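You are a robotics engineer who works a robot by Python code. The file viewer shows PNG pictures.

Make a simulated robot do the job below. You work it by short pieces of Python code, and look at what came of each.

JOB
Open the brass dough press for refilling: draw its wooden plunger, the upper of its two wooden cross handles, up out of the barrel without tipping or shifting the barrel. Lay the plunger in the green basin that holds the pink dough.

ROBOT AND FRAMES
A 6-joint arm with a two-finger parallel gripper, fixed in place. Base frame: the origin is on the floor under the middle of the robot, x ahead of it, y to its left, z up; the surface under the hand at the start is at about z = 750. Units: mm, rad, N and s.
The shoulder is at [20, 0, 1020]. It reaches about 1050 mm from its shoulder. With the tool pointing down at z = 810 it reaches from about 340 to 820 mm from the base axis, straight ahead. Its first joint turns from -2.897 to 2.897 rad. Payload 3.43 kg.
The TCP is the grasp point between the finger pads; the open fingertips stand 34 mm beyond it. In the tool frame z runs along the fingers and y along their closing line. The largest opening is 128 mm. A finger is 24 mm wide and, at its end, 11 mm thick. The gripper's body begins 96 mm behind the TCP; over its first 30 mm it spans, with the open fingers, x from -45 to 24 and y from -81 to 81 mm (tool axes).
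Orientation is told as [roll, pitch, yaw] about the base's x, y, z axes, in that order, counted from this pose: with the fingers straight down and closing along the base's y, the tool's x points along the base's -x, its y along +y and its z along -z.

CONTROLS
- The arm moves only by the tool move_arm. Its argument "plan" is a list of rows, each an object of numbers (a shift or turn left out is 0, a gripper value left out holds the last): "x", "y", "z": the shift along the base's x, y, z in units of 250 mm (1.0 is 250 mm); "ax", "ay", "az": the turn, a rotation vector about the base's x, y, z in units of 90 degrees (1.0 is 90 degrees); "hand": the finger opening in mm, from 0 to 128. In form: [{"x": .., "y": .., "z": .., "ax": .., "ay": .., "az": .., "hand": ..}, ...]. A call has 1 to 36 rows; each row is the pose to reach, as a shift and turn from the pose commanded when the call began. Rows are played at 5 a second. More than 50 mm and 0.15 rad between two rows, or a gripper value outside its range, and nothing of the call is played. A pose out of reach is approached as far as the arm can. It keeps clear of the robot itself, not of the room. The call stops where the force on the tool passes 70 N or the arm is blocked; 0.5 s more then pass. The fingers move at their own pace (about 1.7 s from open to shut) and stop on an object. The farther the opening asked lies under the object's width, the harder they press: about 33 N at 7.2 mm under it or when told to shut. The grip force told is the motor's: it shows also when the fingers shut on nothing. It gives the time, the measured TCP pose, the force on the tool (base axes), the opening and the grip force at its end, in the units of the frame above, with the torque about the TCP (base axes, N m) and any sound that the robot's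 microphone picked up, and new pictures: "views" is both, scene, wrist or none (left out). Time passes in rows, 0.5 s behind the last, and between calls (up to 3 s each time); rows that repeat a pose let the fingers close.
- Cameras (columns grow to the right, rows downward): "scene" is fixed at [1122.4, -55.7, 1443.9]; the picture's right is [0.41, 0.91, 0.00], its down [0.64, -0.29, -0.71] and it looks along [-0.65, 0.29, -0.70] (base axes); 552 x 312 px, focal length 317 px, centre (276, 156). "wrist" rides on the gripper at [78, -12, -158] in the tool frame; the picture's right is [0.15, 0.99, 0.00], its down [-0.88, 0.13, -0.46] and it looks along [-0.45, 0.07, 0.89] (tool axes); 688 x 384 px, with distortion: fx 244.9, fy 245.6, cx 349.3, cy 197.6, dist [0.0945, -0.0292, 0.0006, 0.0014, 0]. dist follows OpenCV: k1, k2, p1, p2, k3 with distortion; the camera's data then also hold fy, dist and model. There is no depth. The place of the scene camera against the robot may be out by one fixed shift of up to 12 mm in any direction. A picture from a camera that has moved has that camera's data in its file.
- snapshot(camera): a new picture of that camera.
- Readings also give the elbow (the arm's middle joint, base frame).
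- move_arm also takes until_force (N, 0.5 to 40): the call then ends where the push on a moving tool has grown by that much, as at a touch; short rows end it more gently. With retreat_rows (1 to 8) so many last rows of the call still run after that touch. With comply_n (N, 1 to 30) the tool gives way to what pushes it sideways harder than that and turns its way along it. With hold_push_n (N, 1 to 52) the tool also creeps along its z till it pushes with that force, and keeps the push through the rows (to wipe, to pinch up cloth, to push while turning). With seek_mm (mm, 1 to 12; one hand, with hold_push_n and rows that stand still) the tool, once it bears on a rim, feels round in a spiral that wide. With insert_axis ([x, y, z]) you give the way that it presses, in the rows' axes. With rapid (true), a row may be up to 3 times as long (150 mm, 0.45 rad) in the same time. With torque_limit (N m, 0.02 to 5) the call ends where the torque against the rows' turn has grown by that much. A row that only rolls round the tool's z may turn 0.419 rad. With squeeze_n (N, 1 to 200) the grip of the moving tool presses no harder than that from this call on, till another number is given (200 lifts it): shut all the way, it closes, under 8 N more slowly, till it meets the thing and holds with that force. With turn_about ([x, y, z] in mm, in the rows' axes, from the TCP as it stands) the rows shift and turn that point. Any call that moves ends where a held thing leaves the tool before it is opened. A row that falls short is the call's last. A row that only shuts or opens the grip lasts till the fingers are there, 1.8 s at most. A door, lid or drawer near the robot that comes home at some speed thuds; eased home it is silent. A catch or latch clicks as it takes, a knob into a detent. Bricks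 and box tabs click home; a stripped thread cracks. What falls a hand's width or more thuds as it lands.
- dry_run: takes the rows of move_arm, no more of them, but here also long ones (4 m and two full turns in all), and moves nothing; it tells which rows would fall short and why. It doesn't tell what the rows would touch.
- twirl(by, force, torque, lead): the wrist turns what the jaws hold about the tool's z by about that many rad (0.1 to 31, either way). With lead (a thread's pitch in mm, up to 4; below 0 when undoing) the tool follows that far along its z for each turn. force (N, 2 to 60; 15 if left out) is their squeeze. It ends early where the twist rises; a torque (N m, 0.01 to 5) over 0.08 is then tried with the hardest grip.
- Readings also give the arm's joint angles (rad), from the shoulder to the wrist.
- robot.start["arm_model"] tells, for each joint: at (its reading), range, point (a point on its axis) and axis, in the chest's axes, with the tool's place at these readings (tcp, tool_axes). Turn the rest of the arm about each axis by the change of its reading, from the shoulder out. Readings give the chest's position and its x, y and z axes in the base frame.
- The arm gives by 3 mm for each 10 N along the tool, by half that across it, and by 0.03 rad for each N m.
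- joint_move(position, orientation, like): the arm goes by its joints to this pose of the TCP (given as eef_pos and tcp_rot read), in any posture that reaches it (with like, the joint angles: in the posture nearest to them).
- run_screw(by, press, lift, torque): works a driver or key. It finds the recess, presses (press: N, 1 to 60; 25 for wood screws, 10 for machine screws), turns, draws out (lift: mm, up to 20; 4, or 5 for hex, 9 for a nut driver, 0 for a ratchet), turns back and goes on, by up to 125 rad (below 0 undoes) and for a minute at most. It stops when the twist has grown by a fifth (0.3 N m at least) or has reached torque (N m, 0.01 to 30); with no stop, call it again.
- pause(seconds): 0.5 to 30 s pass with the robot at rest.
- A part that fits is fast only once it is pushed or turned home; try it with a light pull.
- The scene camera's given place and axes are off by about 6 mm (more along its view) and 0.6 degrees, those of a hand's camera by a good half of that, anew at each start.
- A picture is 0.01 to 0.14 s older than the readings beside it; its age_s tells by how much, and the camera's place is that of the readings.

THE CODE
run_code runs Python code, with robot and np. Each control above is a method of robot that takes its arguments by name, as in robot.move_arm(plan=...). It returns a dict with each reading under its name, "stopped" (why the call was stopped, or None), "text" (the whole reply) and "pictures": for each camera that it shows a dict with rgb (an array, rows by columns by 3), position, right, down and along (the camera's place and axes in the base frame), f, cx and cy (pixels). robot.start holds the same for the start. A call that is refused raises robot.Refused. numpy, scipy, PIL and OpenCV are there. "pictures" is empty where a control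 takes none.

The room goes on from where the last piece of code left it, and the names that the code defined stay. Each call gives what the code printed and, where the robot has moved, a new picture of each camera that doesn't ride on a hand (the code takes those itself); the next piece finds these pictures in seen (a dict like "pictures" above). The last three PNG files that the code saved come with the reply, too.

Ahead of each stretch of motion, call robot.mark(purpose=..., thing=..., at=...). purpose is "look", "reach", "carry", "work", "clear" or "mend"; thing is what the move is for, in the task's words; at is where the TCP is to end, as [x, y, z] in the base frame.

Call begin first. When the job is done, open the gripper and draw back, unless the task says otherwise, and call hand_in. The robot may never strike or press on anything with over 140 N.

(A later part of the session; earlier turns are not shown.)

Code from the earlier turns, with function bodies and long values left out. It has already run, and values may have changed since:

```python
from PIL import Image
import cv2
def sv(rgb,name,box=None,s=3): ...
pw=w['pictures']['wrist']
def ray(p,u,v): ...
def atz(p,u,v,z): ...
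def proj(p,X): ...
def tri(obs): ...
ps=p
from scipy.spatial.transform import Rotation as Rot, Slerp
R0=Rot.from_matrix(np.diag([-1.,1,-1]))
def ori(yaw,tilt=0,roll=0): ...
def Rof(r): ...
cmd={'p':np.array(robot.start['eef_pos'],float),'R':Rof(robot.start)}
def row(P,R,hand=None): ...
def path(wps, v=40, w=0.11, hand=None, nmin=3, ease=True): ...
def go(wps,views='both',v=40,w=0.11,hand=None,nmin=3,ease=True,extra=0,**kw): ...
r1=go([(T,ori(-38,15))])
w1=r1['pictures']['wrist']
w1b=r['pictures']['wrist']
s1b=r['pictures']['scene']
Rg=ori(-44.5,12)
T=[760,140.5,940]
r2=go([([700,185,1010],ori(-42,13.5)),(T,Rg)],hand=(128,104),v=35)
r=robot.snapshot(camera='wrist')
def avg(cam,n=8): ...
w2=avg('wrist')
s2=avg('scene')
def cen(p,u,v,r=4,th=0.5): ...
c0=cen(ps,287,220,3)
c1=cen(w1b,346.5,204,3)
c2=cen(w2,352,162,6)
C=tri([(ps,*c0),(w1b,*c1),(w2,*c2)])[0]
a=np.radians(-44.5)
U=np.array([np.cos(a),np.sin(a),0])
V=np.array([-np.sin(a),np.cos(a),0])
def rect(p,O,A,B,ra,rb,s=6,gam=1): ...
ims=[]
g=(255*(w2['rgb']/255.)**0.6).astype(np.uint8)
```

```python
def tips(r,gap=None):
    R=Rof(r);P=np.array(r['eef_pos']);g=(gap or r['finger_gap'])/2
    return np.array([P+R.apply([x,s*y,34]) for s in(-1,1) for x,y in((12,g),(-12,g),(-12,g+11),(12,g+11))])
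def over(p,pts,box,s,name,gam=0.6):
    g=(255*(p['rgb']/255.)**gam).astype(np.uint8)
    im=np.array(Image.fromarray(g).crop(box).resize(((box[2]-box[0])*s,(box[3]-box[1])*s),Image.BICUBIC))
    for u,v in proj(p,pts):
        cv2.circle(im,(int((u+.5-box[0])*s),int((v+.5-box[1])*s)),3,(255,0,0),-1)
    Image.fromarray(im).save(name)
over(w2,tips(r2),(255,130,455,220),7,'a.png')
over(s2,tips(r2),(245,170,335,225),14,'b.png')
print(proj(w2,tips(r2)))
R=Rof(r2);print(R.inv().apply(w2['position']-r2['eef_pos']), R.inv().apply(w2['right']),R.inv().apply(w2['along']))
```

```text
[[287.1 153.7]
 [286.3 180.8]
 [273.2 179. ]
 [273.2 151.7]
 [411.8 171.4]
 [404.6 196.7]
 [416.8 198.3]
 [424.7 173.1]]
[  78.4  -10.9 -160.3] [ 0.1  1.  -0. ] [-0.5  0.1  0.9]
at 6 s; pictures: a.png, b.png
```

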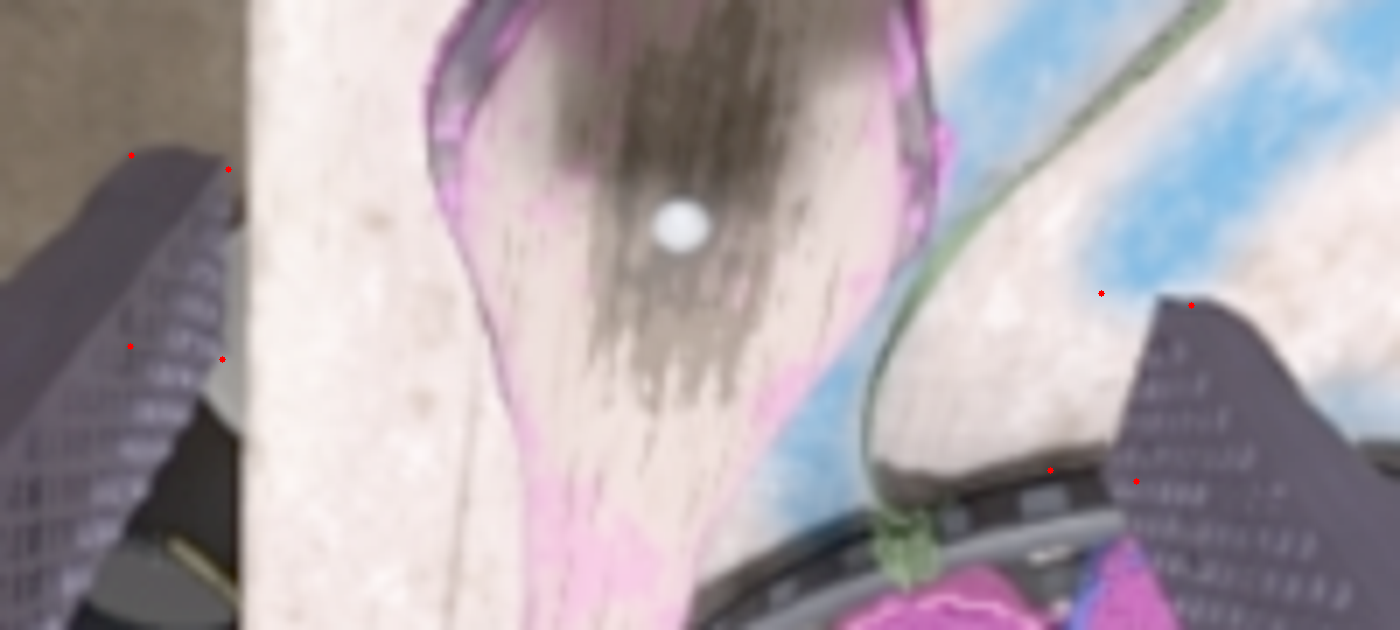

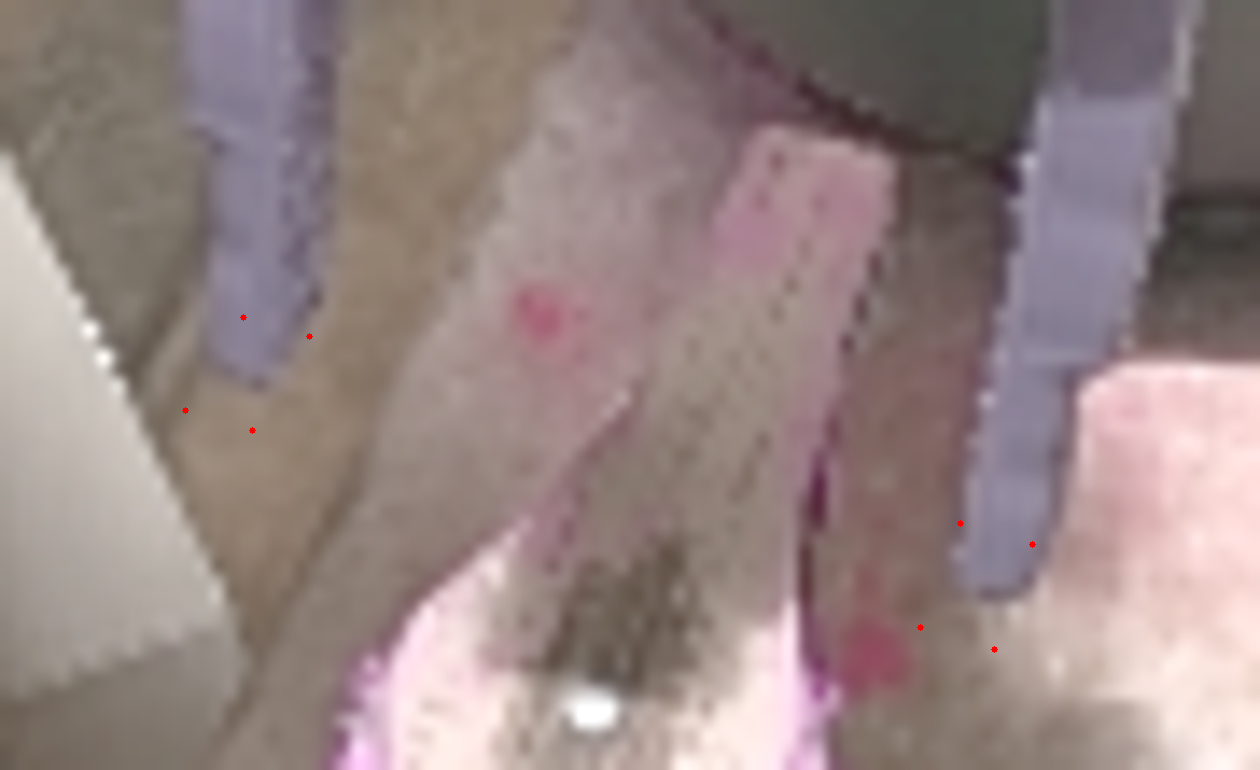

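```python
X,e=tri([(w2,413.3,197.5),(s2,312.9,211.8)]);print(X,e,Rof(r2).inv().apply(X-r2['eef_pos']))
over(pw,tips(robot.start),(240,130,460,220),7,'a.png')
over(w1b,tips(r1),(240,130,460,220),7,'b.png')
over(s1b,tips(r1),(255,20,355,130),10,'c.png')
```

```text
[808.  168.7 915.7] [array([-1.,  0.]), array([ 0.4, -0. ])] [-9.  56.7 27.8]
at 6 s; pictures: a.png, b.png, c.png
```

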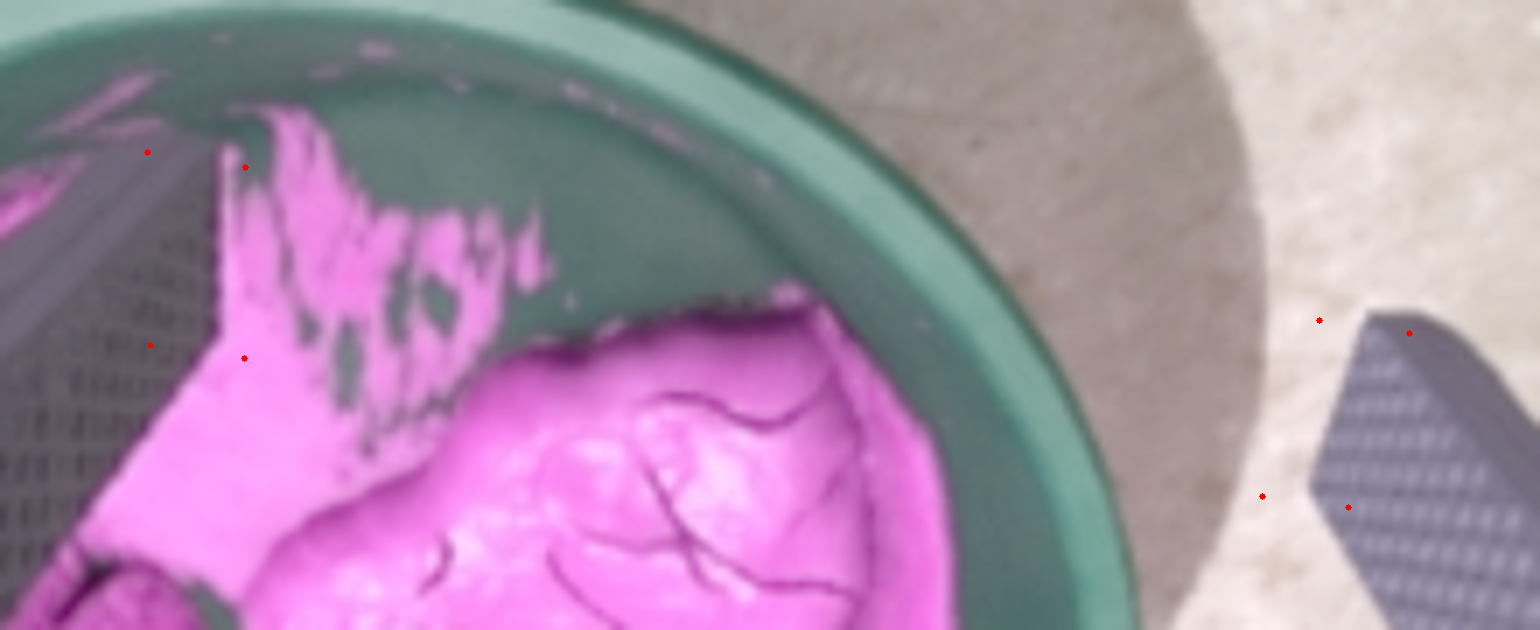

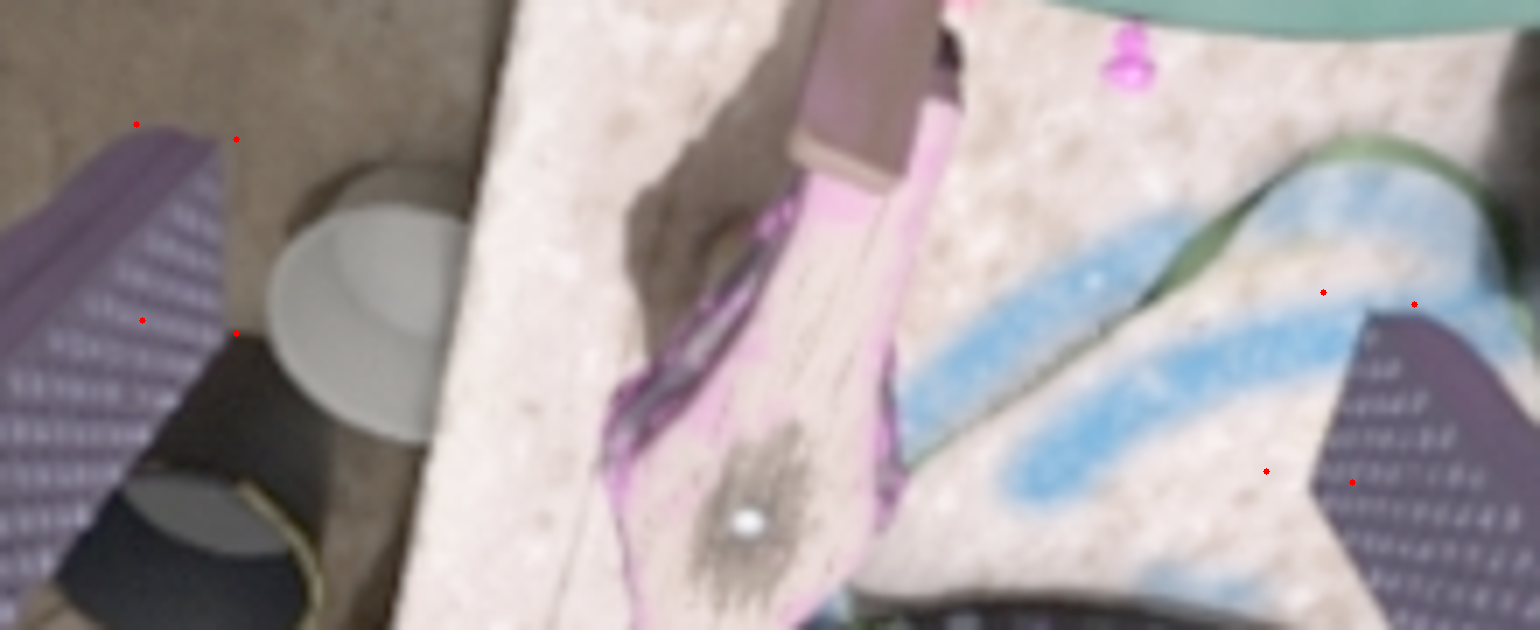

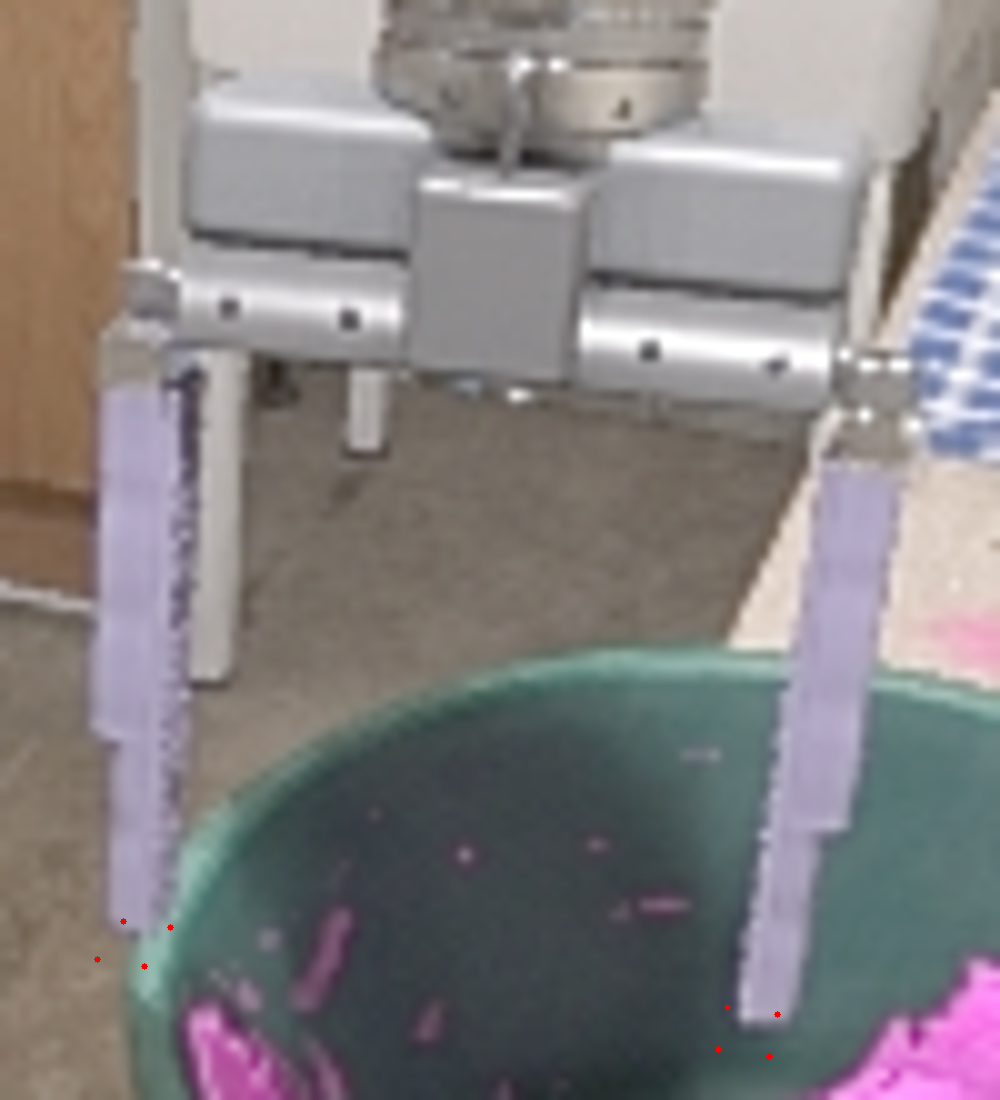

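```python
am=robot.start['arm_model']
def fk(r):
    q=np.array(r['joint angles']);P=np.array(am['tcp'],float);R=Rot.from_matrix(np.array(am['tool_axes']).T)
    for j in range(6,-1,-1):
        ax=np.array(am['axis'][j]);
        if np.linalg.norm(ax)<.5: continue
        Q=Rot.from_rotvec(ax/np.linalg.norm(ax)*(q[j]-am['at'][j]));pt=np.array(am['point'][j])
        P=pt+Q.apply(P-pt);R=Q*R
    Cx=np.array(r['chest axes']).T
    return np.array(r['chest position'])+Cx@P,Rot.from_matrix(Cx)*R
np.set_printoptions(precision=3,suppress=True)
def camR(p): return Rot.from_matrix(np.array([p['right'],p['down'],p['along']]).T)
for r,w,c in((robot.start,pw,None),(r1,w1b,[625,225,1040]),(r2,w2,[760,140.5,940])):
    P,R=fk(r);print('cmd',c,'read',r['eef_pos'],'fk',P,(R*R0.inv()).as_euler('xyz'),r['tcp_rot'],r['joint angles'])
    print('  cam in fk tool',R.inv().apply(w['position']-P),(R.inv()*camR(w)).as_rotvec(),' in read tool',Rof(r).inv().apply(w['position']-np.array(r['eef_pos'])),(Rof(r).inv()*camR(w)).as_rotvec())
```

```text
cmd None read [362.9, 444.4, 1070.8] fk [ 361.01   443.493 1073.54 ] [ 0. -0.  0.] [0.0, 0.0, -0.001] [-0.915, 0.314, 0.0, 1.511, 0.0, 1.316, 0.915]
  cam in fk tool [  77.658  -12.326 -157.191] [-0.39  -0.335  1.394]  in read tool [  79.587  -13.38  -159.9  ] [-0.391 -0.335  1.393]
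cmd [625, 225, 1040] read [621.6, 226.5, 1042.8] fk [ 621.274  226.004 1045.388] [-0.001 -0.26  -0.658] [0.0, -0.259, -0.657] [-0.45, 0.464, 0.0, 1.382, -0.251, 1.189, 1.19]
  cam in fk tool [  77.001  -11.092 -156.776] [-0.389 -0.338  1.395]  in read tool [  76.475  -11.429 -159.196] [-0.389 -0.34   1.396]
cmd [760, 140.5, 940] read [758.1, 138.3, 941.2] fk [757.076 139.105 944.408] [-0.001 -0.208 -0.77 ] [-0.002, -0.208, -0.772] [-0.246, 0.841, 0.0, 0.993, -0.19, 1.203, 1.075]
  cam in fk tool [  77.774  -10.334 -156.962] [-0.388 -0.338  1.397]  in read tool [  78.402  -10.942 -160.325] [-0.39  -0.336  1.396]
at 6 s; pictures: none, as the robot has not moved
```

```python
from scipy.optimize import least_squares
# static features
def dark(p,u,v,r=3,ch=1):
    g=255-p['rgb'].astype(float)[:,:,ch];u0,v0=int(round(u)),int(round(v))
    a=g[v0-r:v0+r+1,u0-r:u0+r+1];a=np.clip(a-(np.median(a)+.3*(a.max()-np.median(a))),0,None)
    yy,xx=np.mgrid[-r:r+1,-r:r+1];return u0+(a*xx).sum()/a.sum(),v0+(a*yy).sum()/a.sum()
T0=np.array([800,200,750.])
ims=[]
for q in (ps,w1b,w2):
    im=rect(q,T0,U,V,(-150,250),(-130,220),s=1.5,gam=1)
    ims.append(im)
Image.fromarray(np.hstack(ims)).save('rect.png')
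sv(ps['rgb'],'a.png',(270,170,440,312),s=7)
sv(w1b['rgb'],'b.png',(340,110,510,260),s=7)
```

```text
at 6 s; pictures: rect.png, a.png, b.png
```

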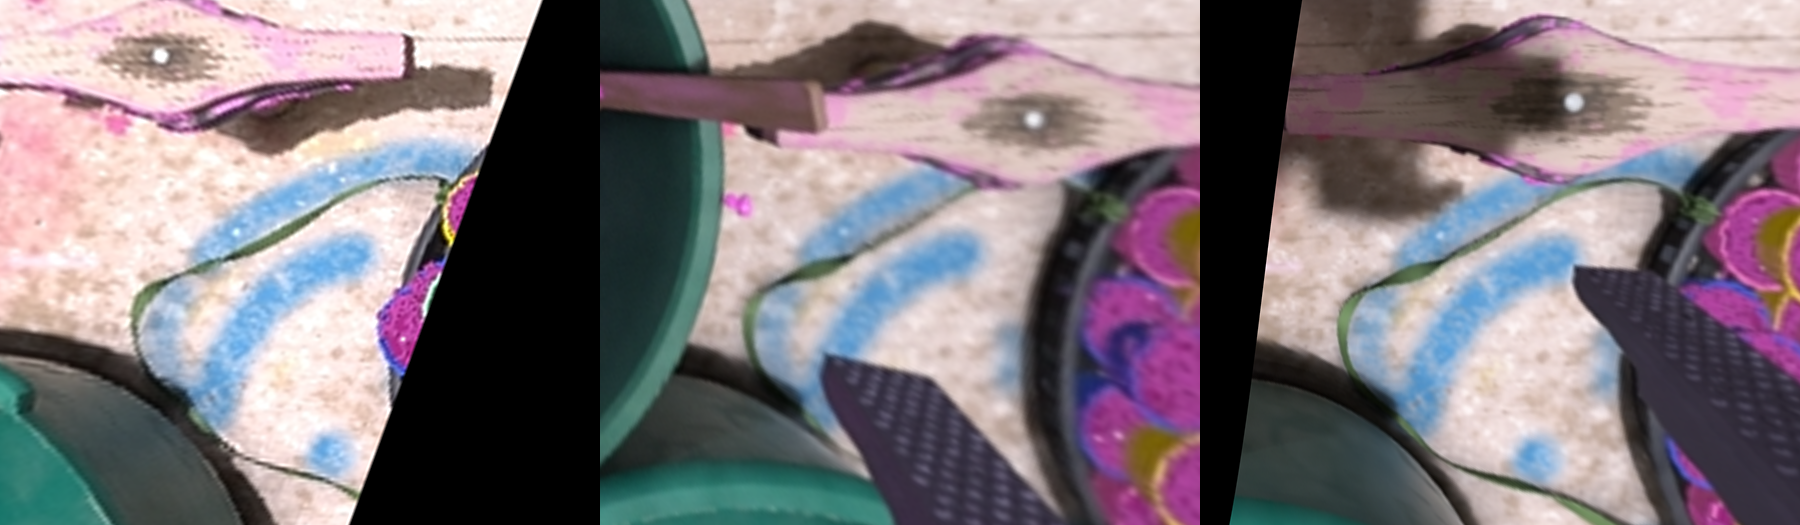

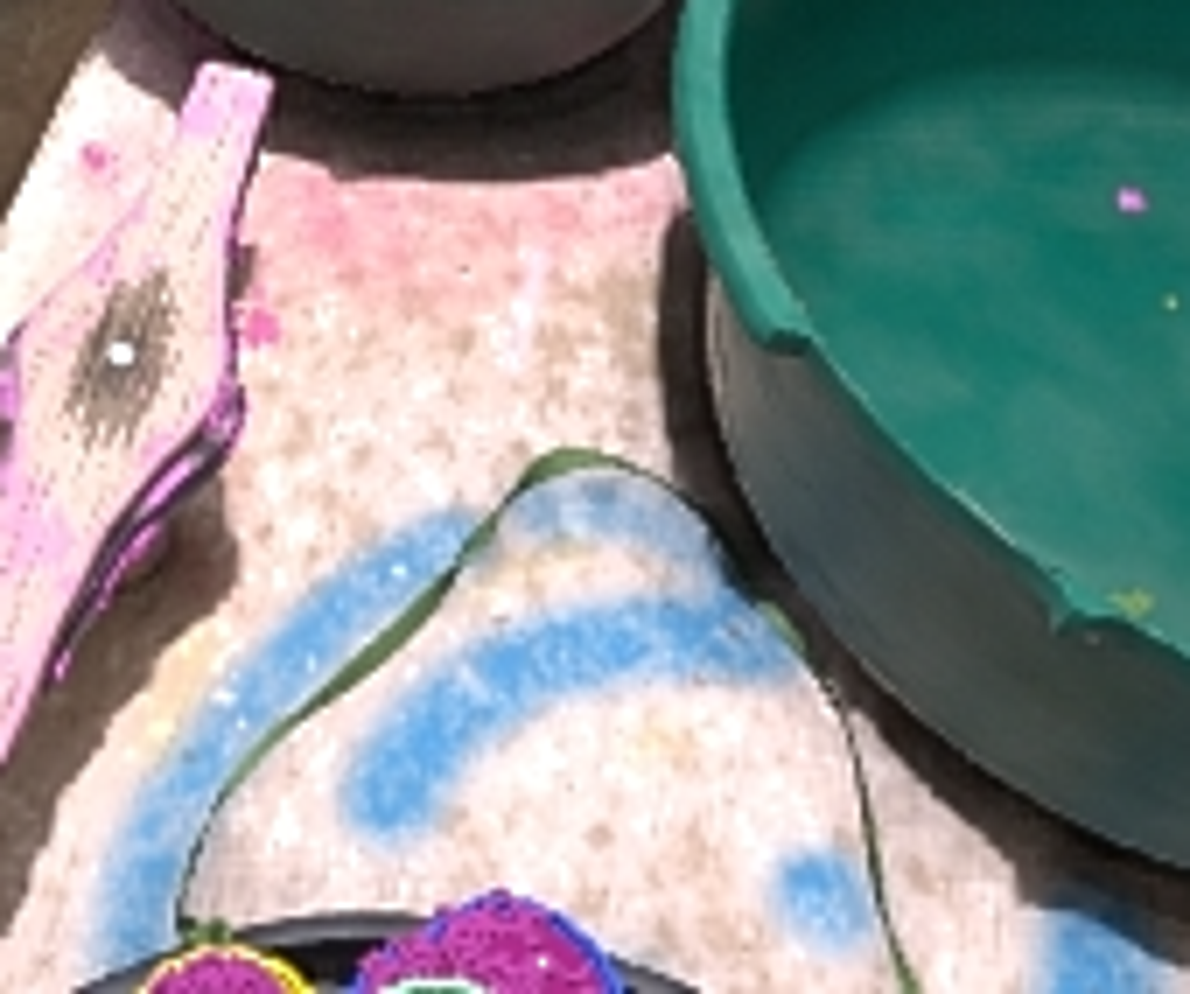

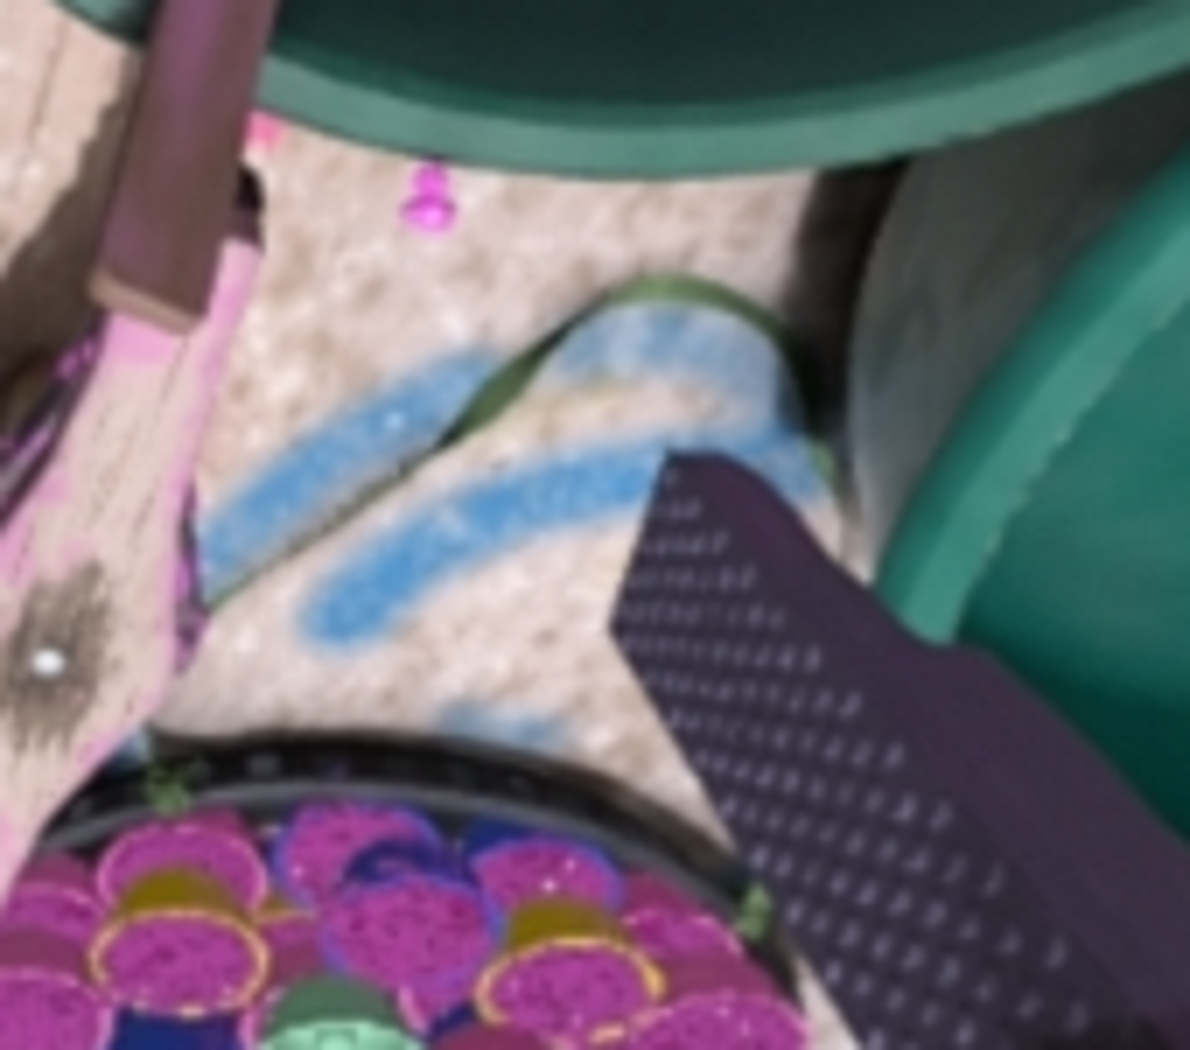

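```python
def P_(q,a,b): return tuple(proj(q,T0+U*(a/1.5-150)+V*(b/1.5-130))[0])
cams={'s':ps,'w0':pw,'w1':w1b,'w2':w2}
feats=[
 ({'s':c0,'w1':c1,'w2':c2},None,0.4),
 ({'s':(400/7+269.5,570/7+169.5),'w1':(394/7+339.5,419/7+109.5),'w2':(693/5+289.5,318/5+49.5)},'t',0.4),
 ({'s':P_(ps,328,453),'w2':P_(w2,1538-1200,458)},'t',0.6),
 ({'s':(1059/3-.5,253/3-.5),'w0':(1025/2-.5,104/2-.5)},'t',1.2),
 ({'s':(301.4,139.8),'w1':(425/7+299.5,305/7+109.5)},None,0.6),
 ({'s':(461/7+254.5,664/7+69.5),'w1':(429/7+339.5,210/7+109.5)},None,0.7),
 ({'s':(1131/7+269.5,601/7+169.5),'w2':(1320/2-.5,222/2-.5)},'skip',0.7),
]
feats=[f for f in feats if f[1]!='skip']
tipw=[('w0',127.9,-1,1,(270.8,149.9)),('w0',127.9,-1,-1,(271.2,177.1)),('w0',127.9,1,1,(434.9,174.1)),('w0',127.9,1,-1,(426.8,199.5)),
      ('w2',104,-1,1,(286.8,151.9)),('w2',104,1,1,(420.2,171.8)),('w2',104,1,-1,(413.1,197.8))]
# scene: middle of the -x bottom edge of each finger
tipS=[('w1',127.9,-1,(130/10+254.5,930/10+19.5)),('w1',127.9,1,(766/10+254.5,1023/10+19.5)),('w2',104,-1,(240/14+244.5,380/14+169.5)),('w2',104,1,(992/14+244.5,597/14+169.5))]
rd={'w0':robot.start,'w1':r1,'w2':r2}
mt=np.array([78,-12,-158.]);mR=Rot.from_rotvec([-0.3895,-0.3365,1.3955])
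def mk(q,pos,R):
    o=dict(q);M=R.as_matrix();o.update(position=pos,right=M[:,0],down=M[:,1],along=M[:,2]);return o
def tool_from_cam(q):
    R=camR(q)*mR.inv();return q['position']-R.apply(mt),R
def unpack(x):
    cs={'s':mk(ps,ps['position']+x[0:3],Rot.from_rotvec(x[3:6]/1000)*camR(ps))};tl={}
    for i,k in enumerate(('w0','w1','w2')):
        P,R=fk(rd[k]);P=P+x[12+6*i:15+6*i]-[0,0,1];R=Rot.from_rotvec(x[15+6*i:18+6*i]/1000)*R;tl[k]=(P,R)
        cs[k]=mk(cams[k],P+R.apply(mt+x[6:9]),R*Rot.from_rotvec(x[9:12]/1000)*mR)
    return cs,tl
def res(x,sl):
    cs,tl=unpack(x);e=[]
    dl,dw,dg,zt=x[30:34]
    e+=list(x[0:3]/7)+list(x[3:6]/8)+list(x[6:9]/3)+list(x[9:12]/5)
    for i in range(3): e+=list(x[12+6*i:15+6*i]/1.0)+list(x[15+6*i:18+6*i]/1.5)
    e+=[dl/sl,dw/1,dg/1.5,zt/3]
    for i,(o,t,s) in enumerate(feats):
        X=x[34+3*i:37+3*i]
        for k,uv in o.items(): e+=list((proj(cs[k],X)[0]-uv)/s)
        if t=='t': e.append((X[2]-750-zt)/.3)
    for k,g,sy,sx,uv in tipw:
        P,R=tl[k];e+=list((proj(cs[k],P+R.apply([sx*(12+dw),sy*(g/2+dg),34+dl]))[0]-uv)/.5)
    for k,g,sy,uv in tipS:
        P,R=tl[k];e+=list((proj(cs['s'],P+R.apply([-(12+dw),sy*(g/2+dg+5),34+dl]))[0]-uv)/.6)
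    return np.array(e)
x0=np.r_[np.zeros(34),np.concatenate([tri([(cams[k],*uv) for k,uv in o.items()])[0] for o,t,s in feats])]
np.set_printoptions(precision=1,suppress=True,linewidth=150)
for sl in (0.3,6):
    f=least_squares(res,x0,args=(sl,));x=f.x;cs,tl=unpack(x)
    print('cost',2*f.cost,'scene',x[:6],'wrist',x[6:12],'finger',x[30:34]);print(x[12:30]);print(x[34:].reshape(-1,3))
    P,R=tl['w2'];tip=P+R.apply([0,0,34+x[30]]);d=x[34:37]-tip;print('tcp',P,'screw - tip',d,d@U,d@V)
    print(f.fun[34:])
```

```text
cost 14.859972608601765 scene [ 0.1 -2.7 -3.2 -3.1 -0.2 -0.2] wrist [-3.2 -1.5  4.6  3.  -0.9 -5.4] finger [-0.1 -0.3  1.8 -0.6]
[-0.  -0.  -0.  -0.   0.   0.   0.   0.5  0.5  0.2 -0.2  0.1 -0.  -0.4 -0.4 -0.2  0.1  0.1]
[[773.6 123.1 861.1]
 [823.5 206.9 749.4]
 [971.2 267.4 749.5]
 [227.7 683.5 749.4]
 [644.1 219.6 953. ]
 [683.2 255.3 892.7]]
tcp [757.  138.7 943. ] screw - tip [ 11.6 -10.7 -48.8] 15.742321409868152 0.5069498449236992
[ 0.2  0.  -0.   0.1 -0.1 -0.  -0.1 -0.6  0.3  0.1 -0.1  0.3 -0.2 -0.1  0.6 -0.  -0.5  0.1  0.1 -0.  -0.  -0.   0.  -0.7 -0.   0.3  0.   0.1 -0.
 -0.1 -0.   0.5 -0.3 -0.4  0.7  0.4 -0.2 -0.7 -0.3 -0.1  0.6  0.7  0.3 -0.9 -0.8  0.1  0.5  0.3  0.1 -0.5 -0.2  0.4 -0.1]
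cost 12.96291762382695 scene [-0.6 -2.3 -0.5 -3.6 -0.4 -0.7] wrist [-3.4 -1.4  2.2  3.1 -0.6 -5.5] finger [-2.9 -0.4  1.6  1.6]
[-0.  -0.  -0.  -0.   0.   0.   0.1  0.5  0.4  0.1 -0.2  0.1 -0.1 -0.4 -0.6 -0.1  0.2  0.1]
[[773.2 123.5 863.6]
 [823.1 207.2 751.5]
 [970.8 267.7 751.6]
 [227.8 683.7 751.6]
 [643.7 219.9 955.6]
 [682.8 255.6 895.3]]
tcp [756.9 138.7 942.9] screw - tip [ 11.6 -10.7 -48.9] 15.8154406268184 0.5097457465531213
[ 0.2  0.1 -0.   0.1 -0.1 -0.1 -0.1 -0.4  0.2 -0.  -0.1  0.2 -0.1 -0.1  0.6 -0.  -0.5  0.2  0.   0.  -0.  -0.   0.  -0.7 -0.   0.3  0.   0.1 -0.
 -0.  -0.   0.5 -0.3 -0.5  0.7  0.5 -0.2 -0.6 -0.3 -0.   0.6  0.7  0.3 -0.9 -0.7  0.2  0.4  0.1 -0.  -0.3 -0.3  0.3 -0.2]
at 6 s; pictures: none, as the robot has not moved
```

```python
f=least_squares(res,x0,args=(2,));xc=f.x;cs,tl=unpack(xc)
def tool(r):
    P,R=fk(r);return P-[0,0,1.3],R
def calw(q,r):
    P,R=tool(r);return mk(q,P+R.apply(mt+xc[6:9]),R*Rot.from_rotvec(xc[9:12]/1000)*mR)
def cals(q): return mk(q,cs['s']['position'],camR(cs['s']))
C=xc[34:37];TL=34+xc[30];print(C,TL,xc[33])
Rg=ori(-45.0,12)
T=cmd['p']+[11.9,-10.6,-61.3]
robot.mark(purpose='reach',thing='wooden plunger',at=[float(a) for a in T])
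r3=go([(T,Rg)],hand=(104,94),v=16)
w3=calw(avg('wrist',4),r3);s3=cals(avg('scene',4))
P,R=tool(r3);tip=P+R.apply([0,0,TL]);d=C-tip;print('screw-tip',d,d@U,d@V)
over(w3,np.vstack([C,[P+R.apply([sx*11.7,sy*(r3['finger_gap']/2+1.7),TL]) for sx in(-1,1) for sy in(-1,1)]]),(265,110,445,230),8,'a.png',gam=.7)
over(s3,[C],(245,180,335,260),12,'b.png',gam=.8)
```

```text
[773.4 123.3 862.3] 32.524520257469995 0.4722787968548554
6 rows time: 7.4
eef_pos: [768.9, 130.8, 879.3]
tcp_rot: [-0.004, -0.205, -0.778]
contact_force: [0.1, -0.3, -0.5]
moment: [-0.01, 0.0, -0.02]
finger_gap: 93.6
grip_force: 0.1
joint angles: [-0.23, 0.923, 0.0, 1.0, -0.195, 1.117, 1.086]
elbow: [349.4, 77.7, 1226.2]
joints allow a turn about the tool's z of: [1.92, -4.014]
chest position: [0.1, -0.4, 1018.7]
chest axes: [[1.0, 0.0, -0.0005], [0.0, 1.0, 0.0], [0.0005, 0.0, 1.0]]
screw-tip [-0.5 -2.2 13.6] 1.162372042399562 -1.8937187260396209
at 7 s; pictures: scene, a.png, b.png
```

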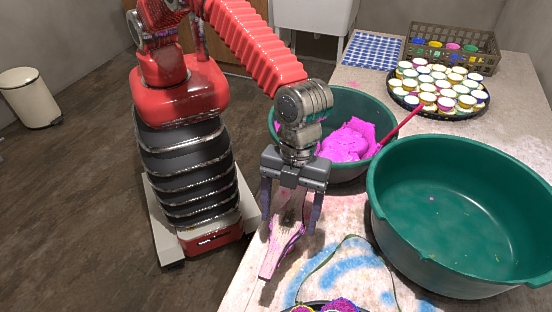

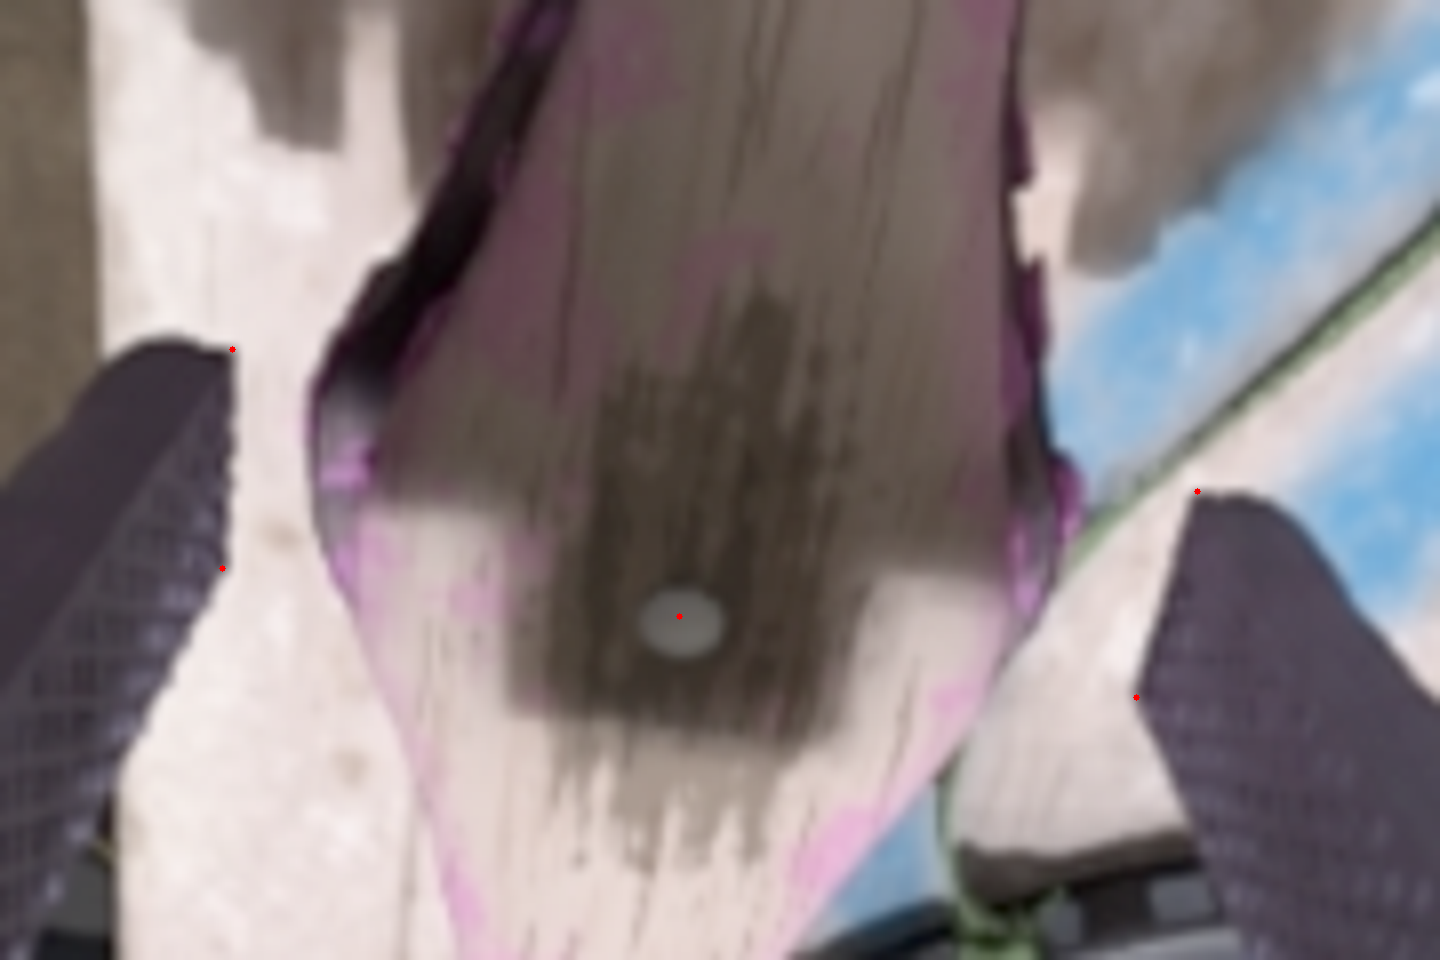

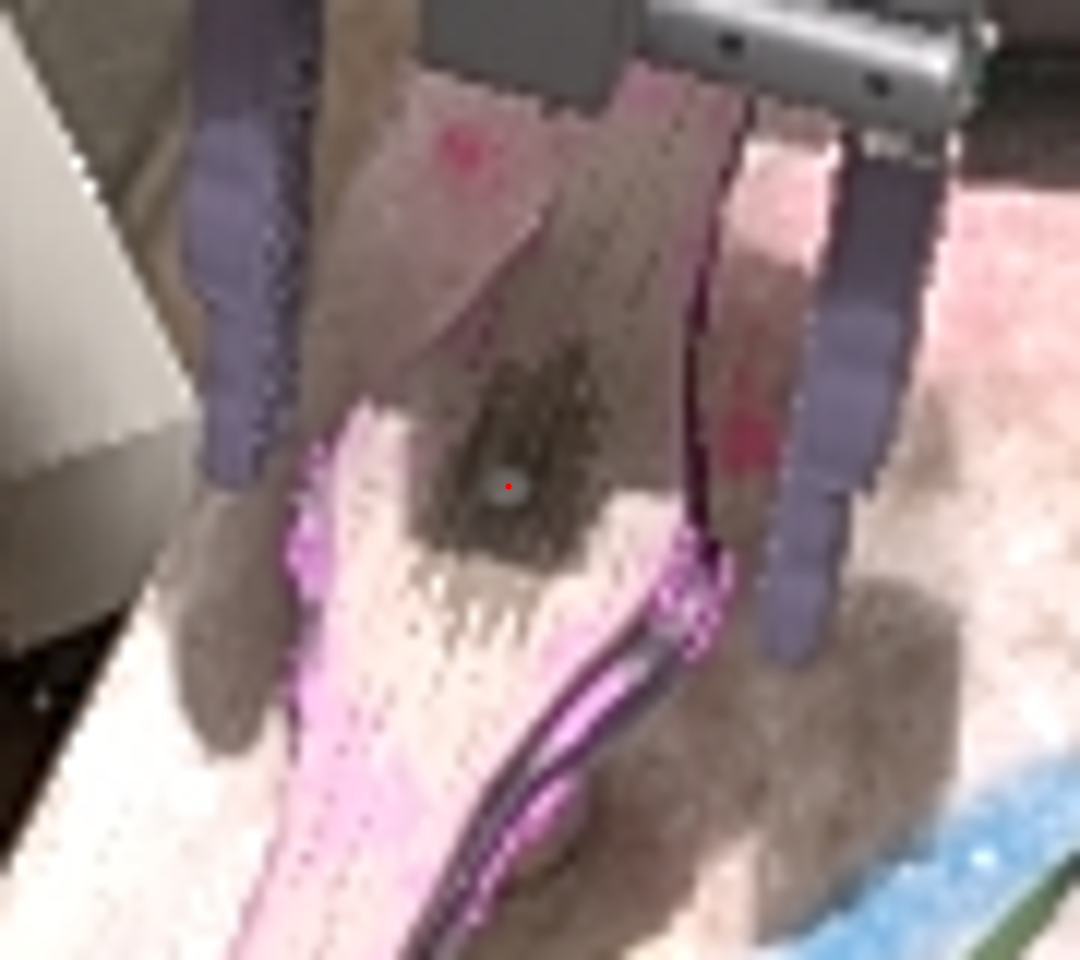

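```python
w2c=calw(w2,r2);w1c=calw(w1b,r1);s0=cals(ps)
O=np.array([tip[0],tip[1],C[2]]);a=np.radians(-45);U=np.array([np.cos(a),np.sin(a),0]);V=np.array([-np.sin(a),np.cos(a),0])
ims=[]
for dz in (0,-21):
  rowi=[]
  for q in (w2c,w3):
    im=rect(q,O+[0,0,dz],U,V,(-45,45),(-50,50),s=8,gam=0.6)
    for k in range(-50,50,5): cv2.line(im,(340,(k+50)*8),(380,(k+50)*8),(255,255,0),1)
    cv2.line(im,(0,400),(720,400),(0,255,255),1);cv2.line(im,(360,0),(360,800),(0,255,255),1)
    rowi.append(im)
  ims.append(np.hstack(rowi))
Image.fromarray(ims[0]).save('a.png');Image.fromarray(ims[1]).save('b.png')
print('left blob',tri([(w2c,140/10+304.5,680/10+79.5),(w3,345/8+264.5,465/8+109.5)]),tri([(w1c,205/7+299.5,572/7+109.5),(w3,345/8+264.5,465/8+109.5)]))
print('tips',[P+R.apply([sx*11.7,0,TL]) for sx in(-1,1)])
```

```text
left blob (array([747.7,  98.9, 846. ]), [array([0.1, 0.1]), array([-0.2, -0.1])]) (array([750.6,  96. , 837.5]), [array([-0.7,  0.6]), array([ 1.3, -1.3])])
tips [array([782.1, 117.4, 851.1]), array([765.8, 133.5, 846.3])]
at 7 s; pictures: a.png, b.png
```

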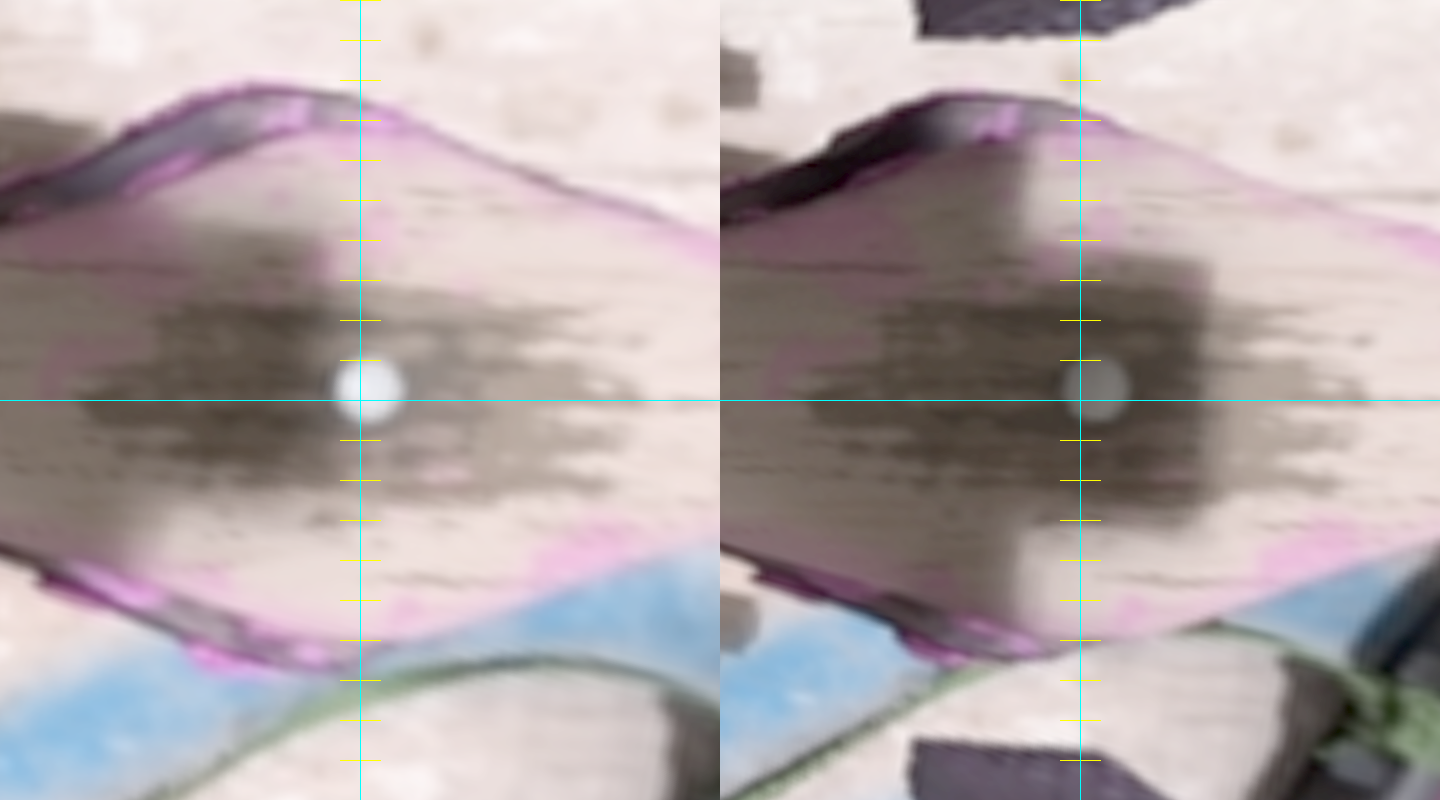

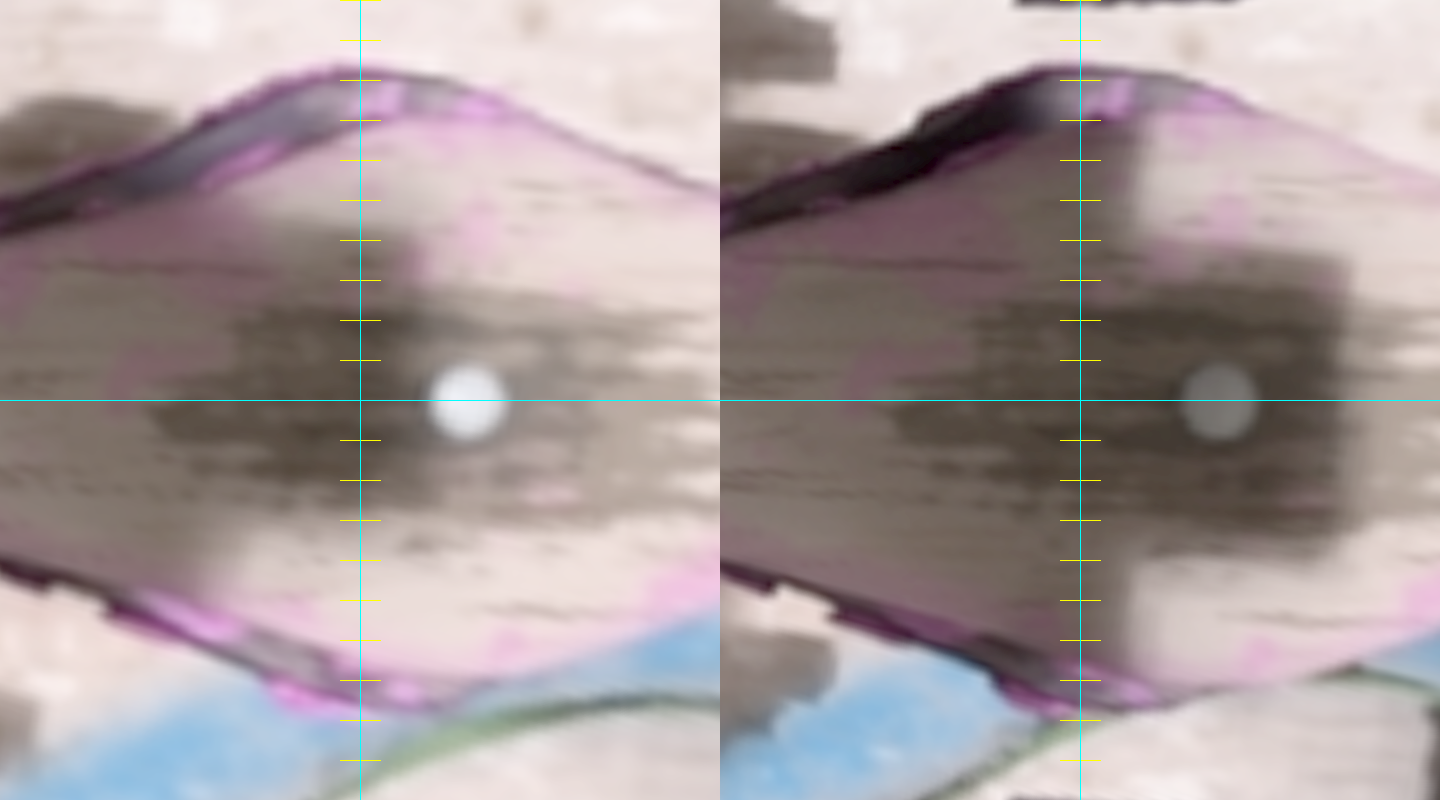

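```python
T=cmd['p']+V*-1.9+U*1.3+[0,0,1.8]
robot.mark(purpose='reach',thing='wooden plunger',at=[float(a) for a in T])
rows=[row(T,Rg,h) for h in (88,82,76,71,67,63,58,52,52)]
r4=robot.move_arm(plan=rows,views='both');print(r4['text'])
if r4['stopped'] is None: cmd['p']=T
w4=calw(avg('wrist',3),r4);s4=cals(avg('scene',3))
P,R=tool(r4);tip=P+R.apply([0,0,TL]);d=C-tip;print('screw-tip',d,d@U,d@V)
over(w4,np.vstack([C,[P+R.apply([sx*11.7,sy*(r4['finger_gap']/2+1.7),TL]) for sx in(-1,1) for sy in(-1,1)]]),(265,110,445,230),8,'a.png',gam=.7)
over(s4,[C],(245,180,335,260),12,'b.png',gam=.8)
```

```text
time: 10.5
eef_pos: [769.9, 128.2, 880.8]
tcp_rot: [-0.002, -0.206, -0.782]
contact_force: [-1.0, 0.2, 1.6]
mean force: [-0.07, 0.05, 0.85]
moment: [-0.02, 0.02, -0.02]
finger_gap: 62.4
grip_force: 32.4
joint angles: [-0.225, 0.92, 0.0, 1.002, -0.195, 1.117, 1.086]
elbow: [352.6, 76.1, 1231.2]
joints allow a turn about the tool's z of: [1.92, -4.014]
chest position: [0.1, -0.4, 1018.7]
chest axes: [[1.0, 0.0, -0.0005], [0.0, 1.0, 0.0], [0.0005, 0.0, 1.0]]
screw-tip [-0.9  1.7 12.1] -1.7949349515891069 0.5558405689579432
at 10 s; pictures: scene, a.png, b.png
```

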